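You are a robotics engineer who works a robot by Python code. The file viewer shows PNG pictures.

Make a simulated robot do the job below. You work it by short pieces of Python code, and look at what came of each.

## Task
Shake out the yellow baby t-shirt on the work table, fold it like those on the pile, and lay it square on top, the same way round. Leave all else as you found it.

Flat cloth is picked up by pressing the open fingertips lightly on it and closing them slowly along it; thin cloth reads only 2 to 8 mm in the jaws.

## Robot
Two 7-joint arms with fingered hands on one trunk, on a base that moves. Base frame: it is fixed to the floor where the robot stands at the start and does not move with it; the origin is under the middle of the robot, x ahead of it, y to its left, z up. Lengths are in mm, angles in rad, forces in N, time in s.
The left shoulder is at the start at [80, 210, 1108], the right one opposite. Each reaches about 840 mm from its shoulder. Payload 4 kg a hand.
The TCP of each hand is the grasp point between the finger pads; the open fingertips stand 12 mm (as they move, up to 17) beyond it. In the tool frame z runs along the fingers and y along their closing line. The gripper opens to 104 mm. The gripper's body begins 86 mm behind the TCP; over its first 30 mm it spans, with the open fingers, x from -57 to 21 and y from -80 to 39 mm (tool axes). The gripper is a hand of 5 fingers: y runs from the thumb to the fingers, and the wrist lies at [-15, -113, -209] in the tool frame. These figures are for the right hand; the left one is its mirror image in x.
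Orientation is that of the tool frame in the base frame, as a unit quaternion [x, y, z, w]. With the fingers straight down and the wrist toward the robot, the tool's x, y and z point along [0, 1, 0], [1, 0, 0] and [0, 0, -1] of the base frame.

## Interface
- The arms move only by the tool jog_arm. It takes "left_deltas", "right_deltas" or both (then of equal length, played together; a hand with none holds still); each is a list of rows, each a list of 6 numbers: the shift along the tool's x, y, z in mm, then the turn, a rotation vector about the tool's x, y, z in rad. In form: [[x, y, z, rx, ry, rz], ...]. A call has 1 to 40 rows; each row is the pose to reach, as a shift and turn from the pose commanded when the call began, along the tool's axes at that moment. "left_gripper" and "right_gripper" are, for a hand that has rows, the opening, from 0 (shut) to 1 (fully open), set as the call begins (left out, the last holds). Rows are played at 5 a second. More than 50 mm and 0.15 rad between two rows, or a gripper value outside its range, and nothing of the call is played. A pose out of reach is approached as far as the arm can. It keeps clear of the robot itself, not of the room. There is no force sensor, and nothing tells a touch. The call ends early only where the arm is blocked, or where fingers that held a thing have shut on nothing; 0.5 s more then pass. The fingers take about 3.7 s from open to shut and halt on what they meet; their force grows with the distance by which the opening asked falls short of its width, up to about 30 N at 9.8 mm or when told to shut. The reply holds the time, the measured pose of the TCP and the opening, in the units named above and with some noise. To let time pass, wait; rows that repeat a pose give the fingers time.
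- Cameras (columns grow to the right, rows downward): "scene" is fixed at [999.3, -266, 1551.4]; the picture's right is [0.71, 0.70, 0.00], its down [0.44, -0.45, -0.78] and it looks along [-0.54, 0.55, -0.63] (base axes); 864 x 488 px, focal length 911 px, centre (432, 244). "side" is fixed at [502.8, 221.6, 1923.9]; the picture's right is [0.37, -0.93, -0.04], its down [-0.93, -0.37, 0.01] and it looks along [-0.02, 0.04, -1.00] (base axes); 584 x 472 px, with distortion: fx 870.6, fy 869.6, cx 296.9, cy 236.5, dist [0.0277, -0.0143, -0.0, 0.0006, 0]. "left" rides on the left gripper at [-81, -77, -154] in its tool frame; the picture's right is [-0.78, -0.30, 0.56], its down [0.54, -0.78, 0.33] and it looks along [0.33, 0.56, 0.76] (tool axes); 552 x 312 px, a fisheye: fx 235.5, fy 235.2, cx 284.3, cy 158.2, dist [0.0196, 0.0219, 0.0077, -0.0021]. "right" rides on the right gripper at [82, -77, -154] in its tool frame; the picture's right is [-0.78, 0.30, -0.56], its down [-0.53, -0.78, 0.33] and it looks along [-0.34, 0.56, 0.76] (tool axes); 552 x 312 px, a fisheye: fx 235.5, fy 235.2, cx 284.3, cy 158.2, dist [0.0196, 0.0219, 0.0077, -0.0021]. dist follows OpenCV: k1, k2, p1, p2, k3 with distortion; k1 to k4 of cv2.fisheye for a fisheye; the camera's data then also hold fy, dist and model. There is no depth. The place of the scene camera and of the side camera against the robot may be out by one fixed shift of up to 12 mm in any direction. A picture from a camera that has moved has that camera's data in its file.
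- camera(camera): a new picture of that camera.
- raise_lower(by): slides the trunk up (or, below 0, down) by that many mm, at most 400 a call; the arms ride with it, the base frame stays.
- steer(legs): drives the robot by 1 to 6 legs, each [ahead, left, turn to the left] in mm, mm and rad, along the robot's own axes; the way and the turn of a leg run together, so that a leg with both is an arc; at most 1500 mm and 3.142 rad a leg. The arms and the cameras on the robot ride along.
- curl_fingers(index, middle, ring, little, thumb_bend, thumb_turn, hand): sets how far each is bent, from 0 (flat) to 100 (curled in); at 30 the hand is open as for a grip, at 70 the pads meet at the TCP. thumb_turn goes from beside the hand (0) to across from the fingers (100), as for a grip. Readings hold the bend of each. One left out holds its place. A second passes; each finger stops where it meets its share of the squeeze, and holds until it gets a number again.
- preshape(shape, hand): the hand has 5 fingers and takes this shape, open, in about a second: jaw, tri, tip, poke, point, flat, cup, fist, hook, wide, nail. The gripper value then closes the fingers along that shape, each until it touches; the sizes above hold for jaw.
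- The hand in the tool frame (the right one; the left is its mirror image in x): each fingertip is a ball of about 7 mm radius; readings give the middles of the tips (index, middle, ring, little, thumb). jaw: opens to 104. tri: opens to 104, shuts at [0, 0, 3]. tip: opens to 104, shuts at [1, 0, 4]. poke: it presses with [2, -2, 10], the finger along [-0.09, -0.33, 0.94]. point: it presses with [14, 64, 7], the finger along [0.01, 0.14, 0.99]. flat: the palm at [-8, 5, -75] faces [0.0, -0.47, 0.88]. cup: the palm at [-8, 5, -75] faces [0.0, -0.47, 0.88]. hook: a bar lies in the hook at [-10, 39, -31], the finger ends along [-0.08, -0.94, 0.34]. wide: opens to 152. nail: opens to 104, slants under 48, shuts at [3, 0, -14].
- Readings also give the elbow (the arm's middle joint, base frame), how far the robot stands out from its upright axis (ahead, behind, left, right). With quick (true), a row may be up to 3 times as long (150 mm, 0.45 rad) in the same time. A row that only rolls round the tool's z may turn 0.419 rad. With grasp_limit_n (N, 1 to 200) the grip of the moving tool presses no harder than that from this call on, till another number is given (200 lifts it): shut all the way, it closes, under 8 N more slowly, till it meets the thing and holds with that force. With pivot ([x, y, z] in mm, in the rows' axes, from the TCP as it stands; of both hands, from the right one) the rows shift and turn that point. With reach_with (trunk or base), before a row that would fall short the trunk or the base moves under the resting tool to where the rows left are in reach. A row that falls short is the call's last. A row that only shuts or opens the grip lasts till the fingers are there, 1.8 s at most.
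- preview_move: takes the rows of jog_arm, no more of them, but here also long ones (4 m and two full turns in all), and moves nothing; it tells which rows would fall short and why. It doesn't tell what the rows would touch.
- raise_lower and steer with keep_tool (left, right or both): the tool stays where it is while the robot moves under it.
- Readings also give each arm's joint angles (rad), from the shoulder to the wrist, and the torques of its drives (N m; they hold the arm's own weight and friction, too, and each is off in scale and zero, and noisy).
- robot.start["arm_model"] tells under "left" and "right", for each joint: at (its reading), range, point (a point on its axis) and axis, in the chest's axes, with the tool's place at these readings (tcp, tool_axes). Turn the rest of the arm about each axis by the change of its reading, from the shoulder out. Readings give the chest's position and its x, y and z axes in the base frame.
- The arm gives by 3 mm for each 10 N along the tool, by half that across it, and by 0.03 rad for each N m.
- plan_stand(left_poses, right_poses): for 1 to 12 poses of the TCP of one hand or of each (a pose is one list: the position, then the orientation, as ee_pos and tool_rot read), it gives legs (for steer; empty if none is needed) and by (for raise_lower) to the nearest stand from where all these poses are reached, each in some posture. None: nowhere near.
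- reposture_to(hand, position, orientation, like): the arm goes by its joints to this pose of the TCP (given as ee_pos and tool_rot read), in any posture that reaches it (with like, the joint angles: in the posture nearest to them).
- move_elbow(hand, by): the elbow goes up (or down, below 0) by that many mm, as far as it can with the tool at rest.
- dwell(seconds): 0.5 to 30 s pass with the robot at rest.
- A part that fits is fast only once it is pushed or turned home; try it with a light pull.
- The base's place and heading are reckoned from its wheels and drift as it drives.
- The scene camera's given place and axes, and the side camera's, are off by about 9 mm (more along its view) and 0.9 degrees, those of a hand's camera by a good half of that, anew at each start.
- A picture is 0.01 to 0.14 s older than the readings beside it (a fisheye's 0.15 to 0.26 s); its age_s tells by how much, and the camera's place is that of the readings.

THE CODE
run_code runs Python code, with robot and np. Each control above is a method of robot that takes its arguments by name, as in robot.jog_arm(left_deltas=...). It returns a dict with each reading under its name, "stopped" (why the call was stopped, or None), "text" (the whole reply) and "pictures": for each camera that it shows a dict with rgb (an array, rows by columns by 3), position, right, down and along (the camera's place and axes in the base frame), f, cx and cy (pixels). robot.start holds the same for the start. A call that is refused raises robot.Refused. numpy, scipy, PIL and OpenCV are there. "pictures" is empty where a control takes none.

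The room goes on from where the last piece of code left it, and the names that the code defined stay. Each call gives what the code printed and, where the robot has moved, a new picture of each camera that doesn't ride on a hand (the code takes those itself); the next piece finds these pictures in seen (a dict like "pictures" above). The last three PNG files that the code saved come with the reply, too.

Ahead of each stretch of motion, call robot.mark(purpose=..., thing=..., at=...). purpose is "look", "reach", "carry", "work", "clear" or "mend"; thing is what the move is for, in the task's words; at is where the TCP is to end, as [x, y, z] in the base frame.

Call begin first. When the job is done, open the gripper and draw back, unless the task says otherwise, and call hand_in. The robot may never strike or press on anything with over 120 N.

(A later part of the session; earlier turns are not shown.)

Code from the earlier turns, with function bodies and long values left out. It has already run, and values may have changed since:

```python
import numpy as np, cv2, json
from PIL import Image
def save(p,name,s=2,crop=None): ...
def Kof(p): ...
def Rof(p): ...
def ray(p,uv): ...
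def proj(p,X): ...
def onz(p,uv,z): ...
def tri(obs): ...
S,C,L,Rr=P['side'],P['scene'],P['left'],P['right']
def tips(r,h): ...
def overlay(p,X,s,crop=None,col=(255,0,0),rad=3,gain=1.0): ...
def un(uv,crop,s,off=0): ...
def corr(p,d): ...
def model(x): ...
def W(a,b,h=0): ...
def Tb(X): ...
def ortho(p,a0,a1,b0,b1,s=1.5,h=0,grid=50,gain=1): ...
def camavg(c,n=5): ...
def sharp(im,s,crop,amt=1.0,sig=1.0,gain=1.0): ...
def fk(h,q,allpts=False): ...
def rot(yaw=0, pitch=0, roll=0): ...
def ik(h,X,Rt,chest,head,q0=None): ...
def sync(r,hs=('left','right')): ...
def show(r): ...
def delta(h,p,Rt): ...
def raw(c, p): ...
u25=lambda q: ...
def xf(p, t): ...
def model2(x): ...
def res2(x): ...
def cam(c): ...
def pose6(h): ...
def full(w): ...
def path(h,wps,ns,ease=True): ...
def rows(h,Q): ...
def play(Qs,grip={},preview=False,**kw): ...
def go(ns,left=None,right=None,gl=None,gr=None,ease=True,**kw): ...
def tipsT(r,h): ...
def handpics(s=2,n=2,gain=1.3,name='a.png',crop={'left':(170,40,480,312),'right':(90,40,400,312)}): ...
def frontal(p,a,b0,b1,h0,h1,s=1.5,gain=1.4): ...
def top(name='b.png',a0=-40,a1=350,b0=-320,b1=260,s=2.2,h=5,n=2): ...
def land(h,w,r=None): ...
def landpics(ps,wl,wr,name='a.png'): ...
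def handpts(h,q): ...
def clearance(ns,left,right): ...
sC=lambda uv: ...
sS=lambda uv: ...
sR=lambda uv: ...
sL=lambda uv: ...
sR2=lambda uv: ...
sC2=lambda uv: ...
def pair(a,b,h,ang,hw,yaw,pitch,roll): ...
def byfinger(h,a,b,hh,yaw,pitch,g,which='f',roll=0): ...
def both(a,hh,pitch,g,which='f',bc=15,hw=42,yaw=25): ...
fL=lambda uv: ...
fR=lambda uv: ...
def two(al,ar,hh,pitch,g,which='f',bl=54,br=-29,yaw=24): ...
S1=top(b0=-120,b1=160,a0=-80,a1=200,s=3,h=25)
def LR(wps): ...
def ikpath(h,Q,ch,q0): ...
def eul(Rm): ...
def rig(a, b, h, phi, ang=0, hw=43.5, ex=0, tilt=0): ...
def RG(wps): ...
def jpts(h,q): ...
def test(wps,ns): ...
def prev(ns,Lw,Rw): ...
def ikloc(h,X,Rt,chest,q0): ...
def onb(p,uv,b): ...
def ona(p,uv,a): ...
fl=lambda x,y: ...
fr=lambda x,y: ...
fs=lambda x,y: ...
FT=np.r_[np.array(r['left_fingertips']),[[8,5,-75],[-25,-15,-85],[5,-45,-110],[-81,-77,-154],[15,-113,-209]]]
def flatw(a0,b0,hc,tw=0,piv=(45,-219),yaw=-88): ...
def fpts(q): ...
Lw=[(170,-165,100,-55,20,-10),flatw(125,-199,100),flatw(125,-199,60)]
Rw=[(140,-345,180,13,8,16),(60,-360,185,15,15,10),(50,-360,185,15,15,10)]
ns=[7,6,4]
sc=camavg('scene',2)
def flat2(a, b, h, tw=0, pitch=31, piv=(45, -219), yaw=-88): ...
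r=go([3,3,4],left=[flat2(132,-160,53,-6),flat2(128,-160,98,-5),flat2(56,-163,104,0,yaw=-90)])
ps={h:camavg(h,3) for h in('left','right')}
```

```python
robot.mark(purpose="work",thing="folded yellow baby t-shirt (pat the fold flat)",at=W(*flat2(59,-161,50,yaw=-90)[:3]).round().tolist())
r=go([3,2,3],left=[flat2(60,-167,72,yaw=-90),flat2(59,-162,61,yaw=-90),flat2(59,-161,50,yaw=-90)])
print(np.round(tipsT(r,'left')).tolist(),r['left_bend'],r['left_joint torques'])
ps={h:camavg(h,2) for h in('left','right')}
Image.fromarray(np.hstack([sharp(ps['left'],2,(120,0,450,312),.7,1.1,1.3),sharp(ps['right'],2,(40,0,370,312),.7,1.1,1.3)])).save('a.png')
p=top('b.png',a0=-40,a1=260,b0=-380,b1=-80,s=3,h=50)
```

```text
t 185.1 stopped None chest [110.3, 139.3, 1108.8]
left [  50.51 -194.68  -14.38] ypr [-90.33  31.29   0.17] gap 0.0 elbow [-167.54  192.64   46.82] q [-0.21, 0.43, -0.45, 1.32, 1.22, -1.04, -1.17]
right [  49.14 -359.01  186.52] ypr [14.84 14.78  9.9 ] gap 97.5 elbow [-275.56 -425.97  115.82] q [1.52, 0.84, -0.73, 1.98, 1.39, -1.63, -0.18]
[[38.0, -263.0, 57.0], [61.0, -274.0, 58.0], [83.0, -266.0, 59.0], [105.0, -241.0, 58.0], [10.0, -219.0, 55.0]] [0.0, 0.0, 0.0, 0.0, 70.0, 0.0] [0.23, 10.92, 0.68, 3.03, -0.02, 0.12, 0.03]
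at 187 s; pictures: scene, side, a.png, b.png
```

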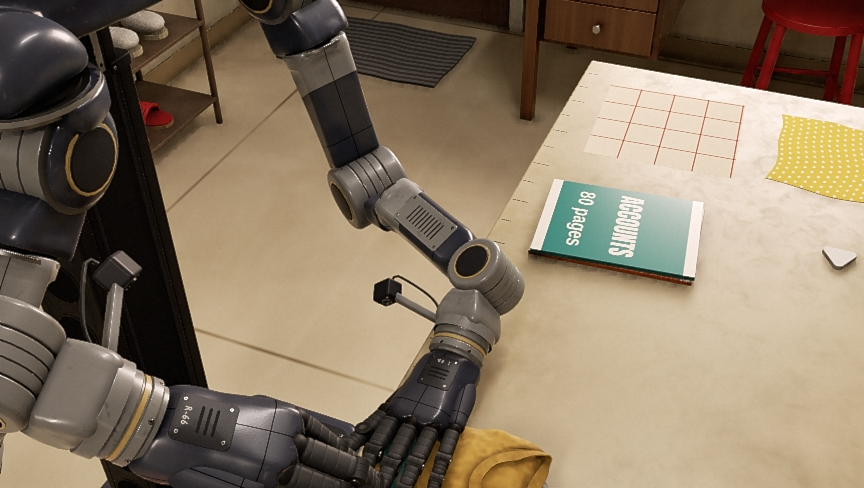

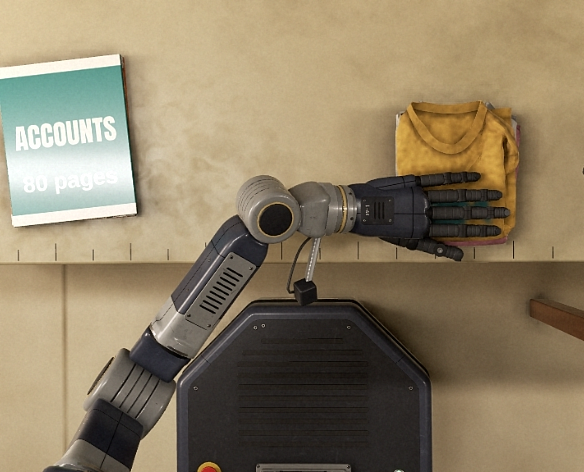

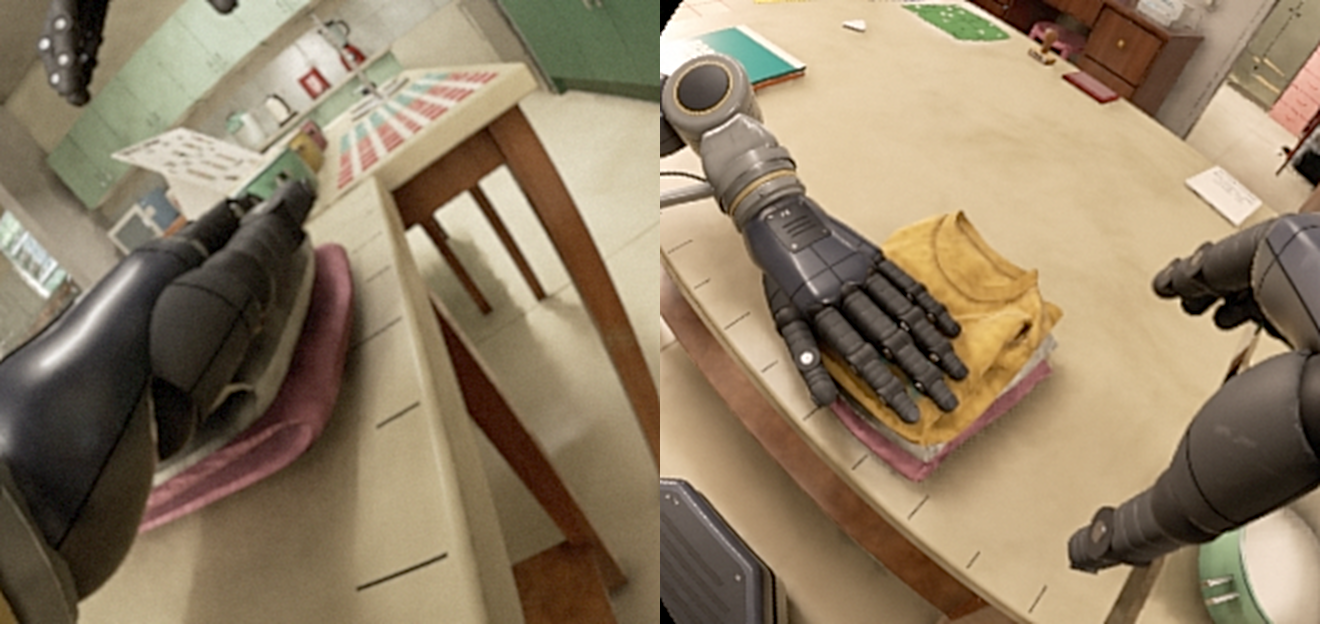

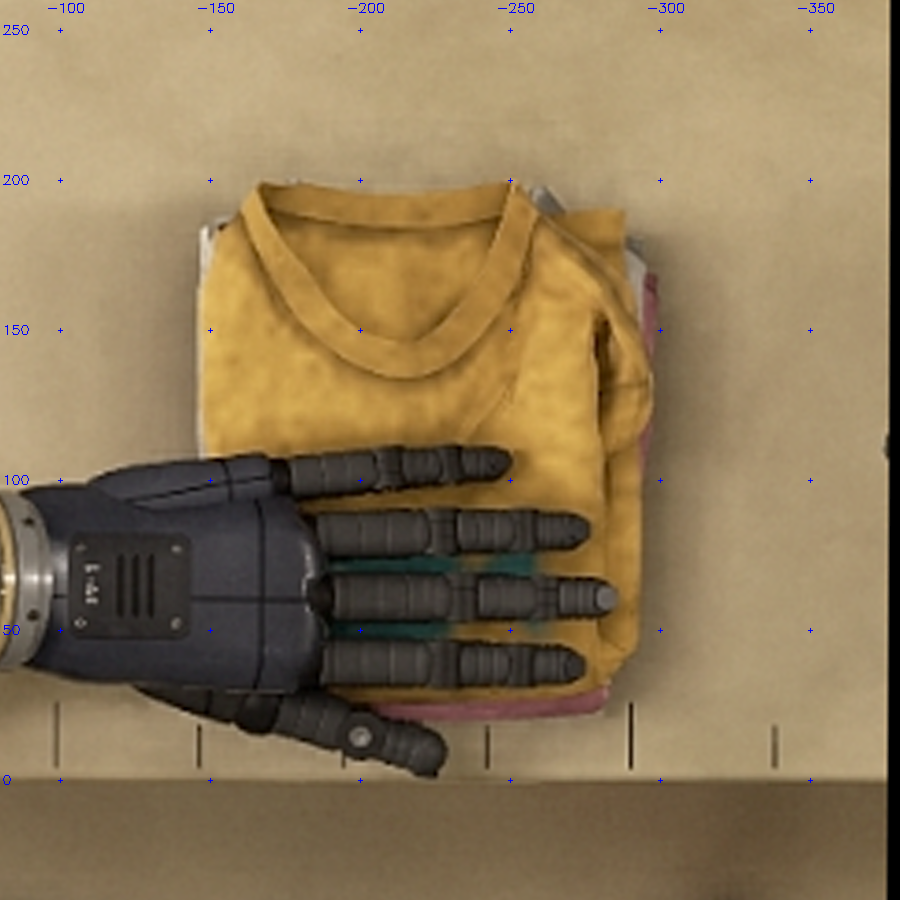

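```python
endL=(10,-20,100,-55,31,0)
robot.mark(purpose="clear",thing="folded yellow baby t-shirt",at=W(*endL[:3]).round().tolist())
Lw=[flat2(59,-161,100,yaw=-90),endL];ns=[4,7]
print(robot.preview_move(left_deltas=rows('left',path('left',Lw,ns)))['text'][:120])
r=go(ns,left=Lw)
ps={h:camavg(h,4) for h in('left','right')};sd=camavg('side',5);sc=camavg('scene',3)
Image.fromarray(np.hstack([sharp(ps['left'],2,(220,0,550,312),.7,1.1,1.3),sharp(ps['right'],4,(75,90,275,246),.7,1.1,1.3)])).save('a.png')
Image.fromarray(np.hstack([ortho(S1,-20,240,-340,-100,3,h=35,gain=1.15),ortho(sd,-20,240,-340,-100,3,h=55,gain=1.15)])).save('b.png')
```

```text
every row is in reach
left fingertips at the last pose, as now bent (base frame): [[506.0, 207.0, 951.0], [527.0, 221.0,
t 190.8 stopped None chest [110.3, 139.5, 1108.7]
left [ 10.87 -19.12 100.12] ypr [-55.23  30.81  -0.33] gap 0.0 elbow [-319.29  210.49   30.82] q [0.05, -0.09, -0.3, 2.28, 0.7, -1.23, -0.62]
right [  49.64 -359.09  186.32] ypr [14.85 14.68  9.85] gap 97.5 elbow [-275.56 -425.97  115.82] q [1.52, 0.84, -0.73, 1.98, 1.39, -1.63, -0.18]
at 195 s; pictures: scene, side, a.png, b.png
```

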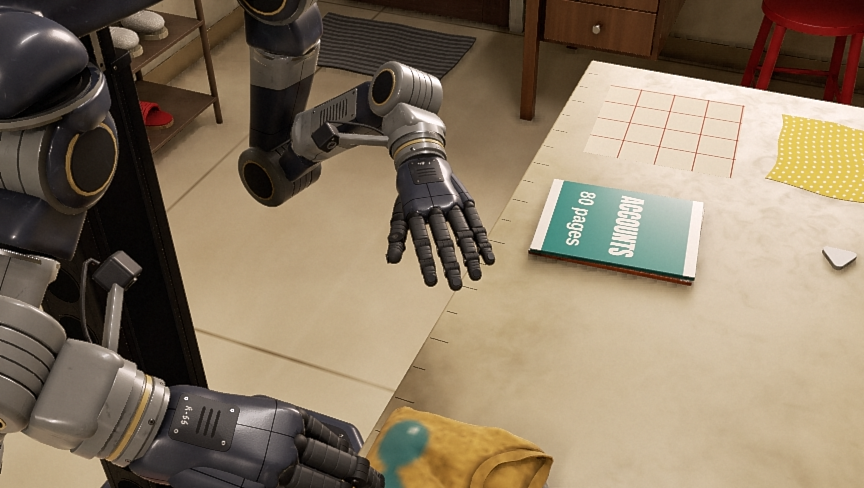

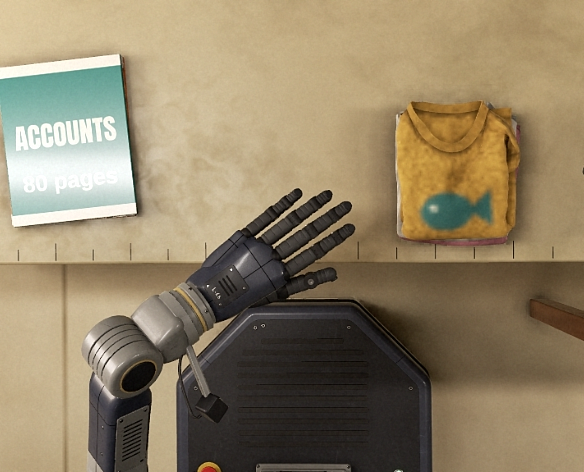

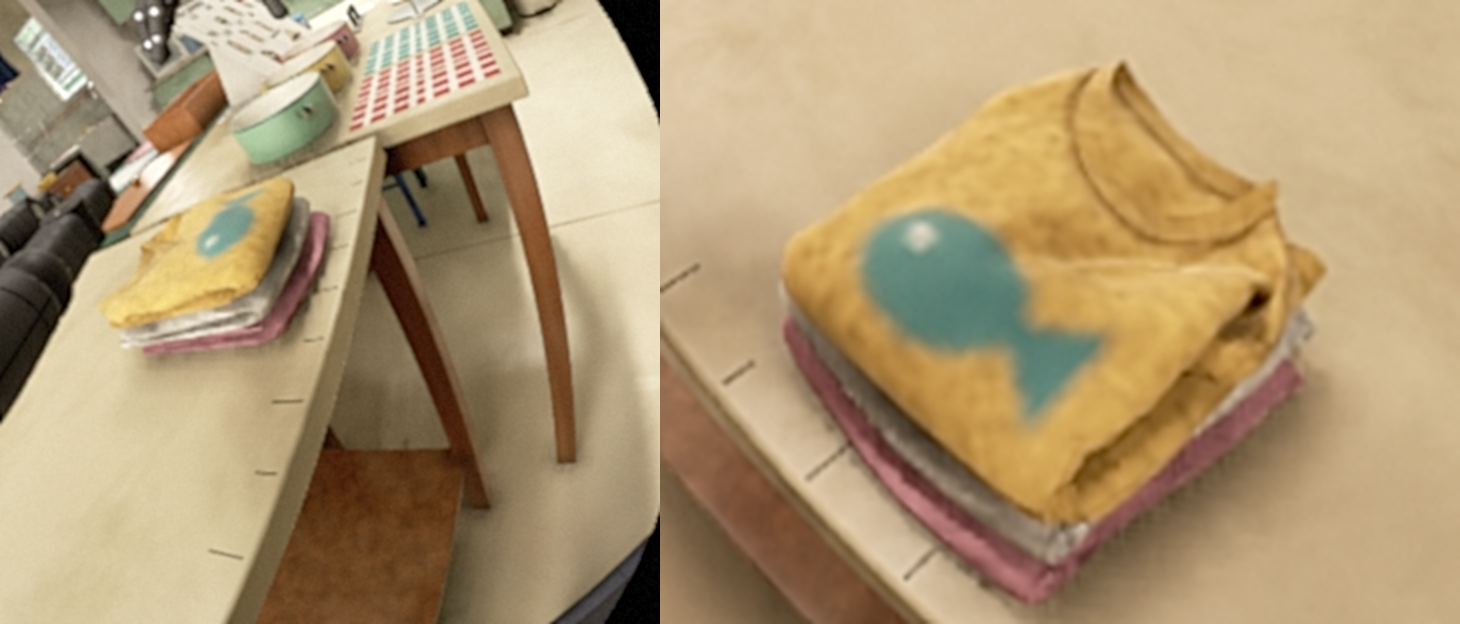

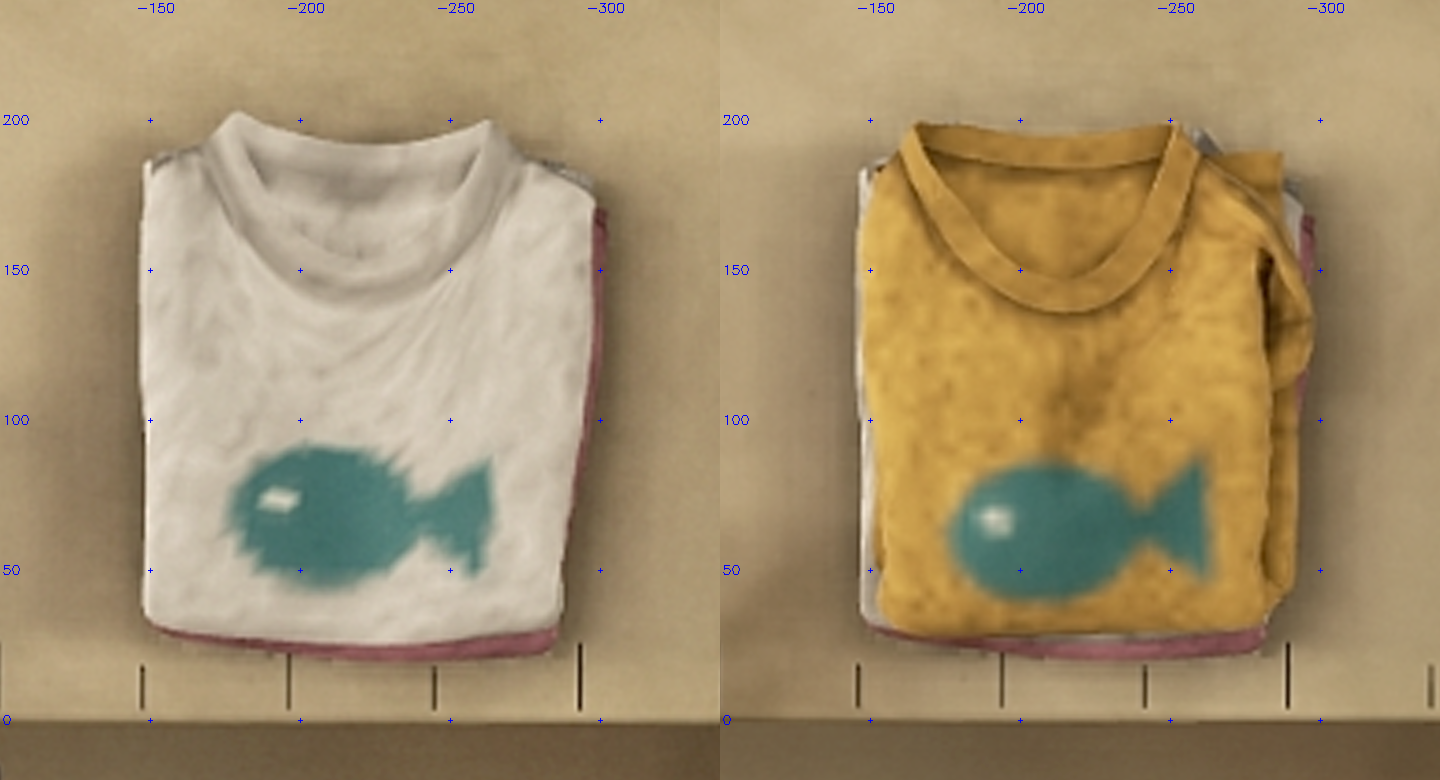

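```python
r=robot.preshape(shape='jaw',hand='left');show(r);print(r['left_shape'],r['left_bend'],np.round(tipsT(r,'left')).tolist())
fl2=lambda x,y:(220+(x+.5)/2-.5,(y+.5)/2-.5);fr2=lambda x,y:(75+(x-660+.5)/4-.5,90+(y+.5)/4-.5)
def sdpx(x,y): return proj(sd,W(240-y/3,-100-(x-720)/3,55)[None])[0]
for k,(l_,r_,s_) in {'eye':((210,242),(920,236),(996,520)),'tail near':((262,191),(1030,424),(1210,580)),'tail far':(None,(1104,338),(1203,455)),'collar L':(None,(1122,62),(917,123)),'collar R':(None,(1276,182),(1176,123))}.items():
    obs=[(ps['right'],fr2(*r_)),(sd,sdpx(*s_))]+([(ps['left'],fl2(*l_))] if l_ else [])
    X,e=tri(obs);print(k,np.round(Tb(X)),e)
sd2=camavg('side',4);sc2=camavg('scene',2)
Image.fromarray(np.hstack([S['rgb'],sd2['rgb']])).save('a.png')
Image.fromarray(np.vstack([C['rgb'],sc2['rgb']])).save('c.png')
d=np.abs(sd2['rgb'].astype(float)-sd['rgb'])[95:250,390:530].mean();print('change of the pile between pictures',round(d,2))
```

```text
t 197.9 stopped None chest [110.2, 139.5, 1108.7]
left [ 10.76 -19.4  100.02] ypr [-55.31  30.69  -0.26] gap 96.9 elbow [-319.29  210.49   30.82] q [0.05, -0.08, -0.3, 2.28, 0.7, -1.23, -0.62]
right [  49.42 -359.12  186.42] ypr [14.84 14.78  9.9 ] gap 97.5 elbow [-275.56 -425.97  115.82] q [1.52, 0.84, -0.73, 1.98, 1.39, -1.63, -0.18]
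jaw [30.0, 29.0, 26.0, 26.0, 32.0, 90.0] [[36.0, -66.0, 129.0], [51.0, -58.0, 127.0], [65.0, -49.0, 135.0], [70.0, -27.0, 148.0], [-21.0, 12.0, 69.0]]
eye [  66. -189.   73.] [0.5, 0.7, 0.6]
tail near [  48. -260.   66.] [0.6, 2.0, 1.6]
tail far [  87. -257.   72.] [1.6, 1.6]
collar L [ 197. -164.   65.] [1.5, 1.5]
collar R [ 197. -250.   66.] [0.8, 0.8]
change of the pile between pictures 1.71
at 200 s; pictures: scene, side, a.png, c.png
```

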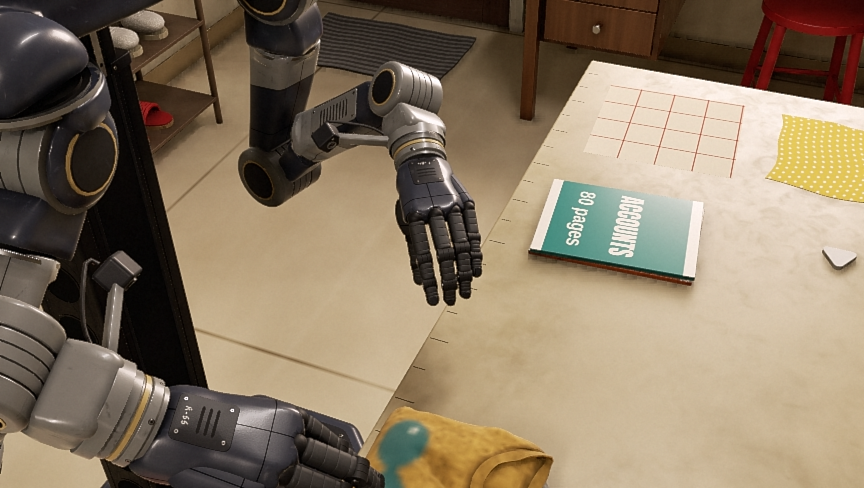

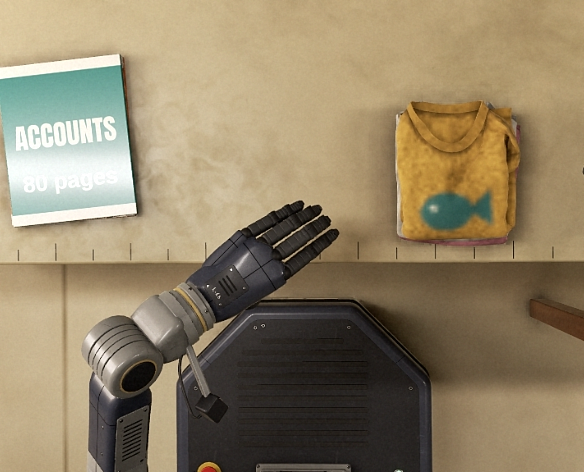

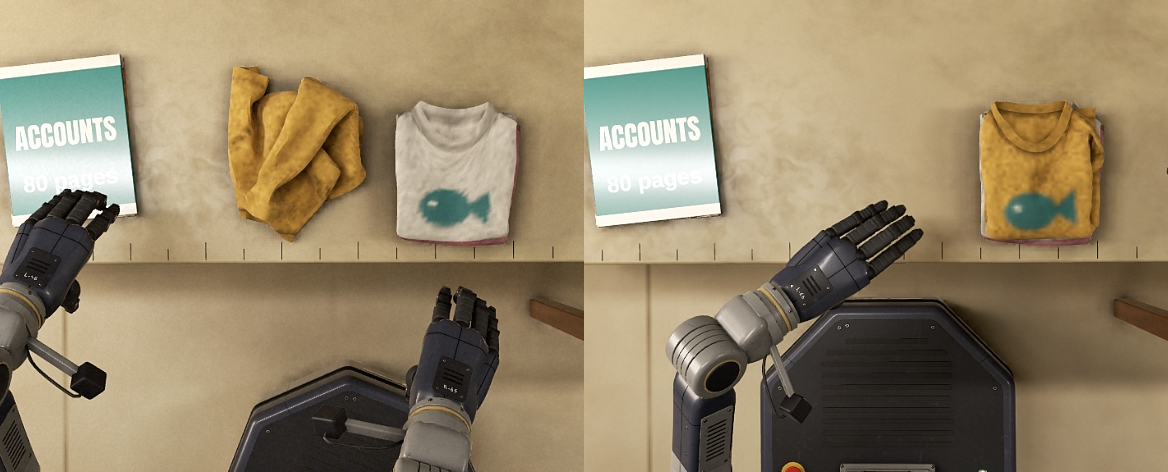

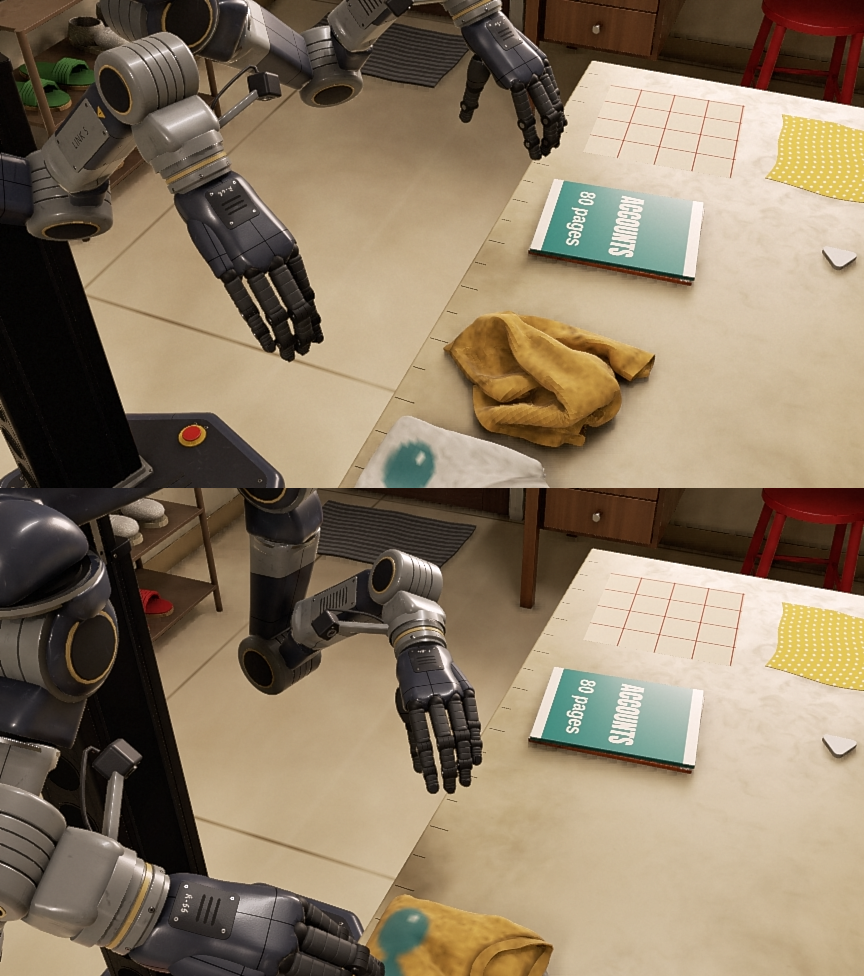

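Request:
hand_in()

```text
Handed in.
```

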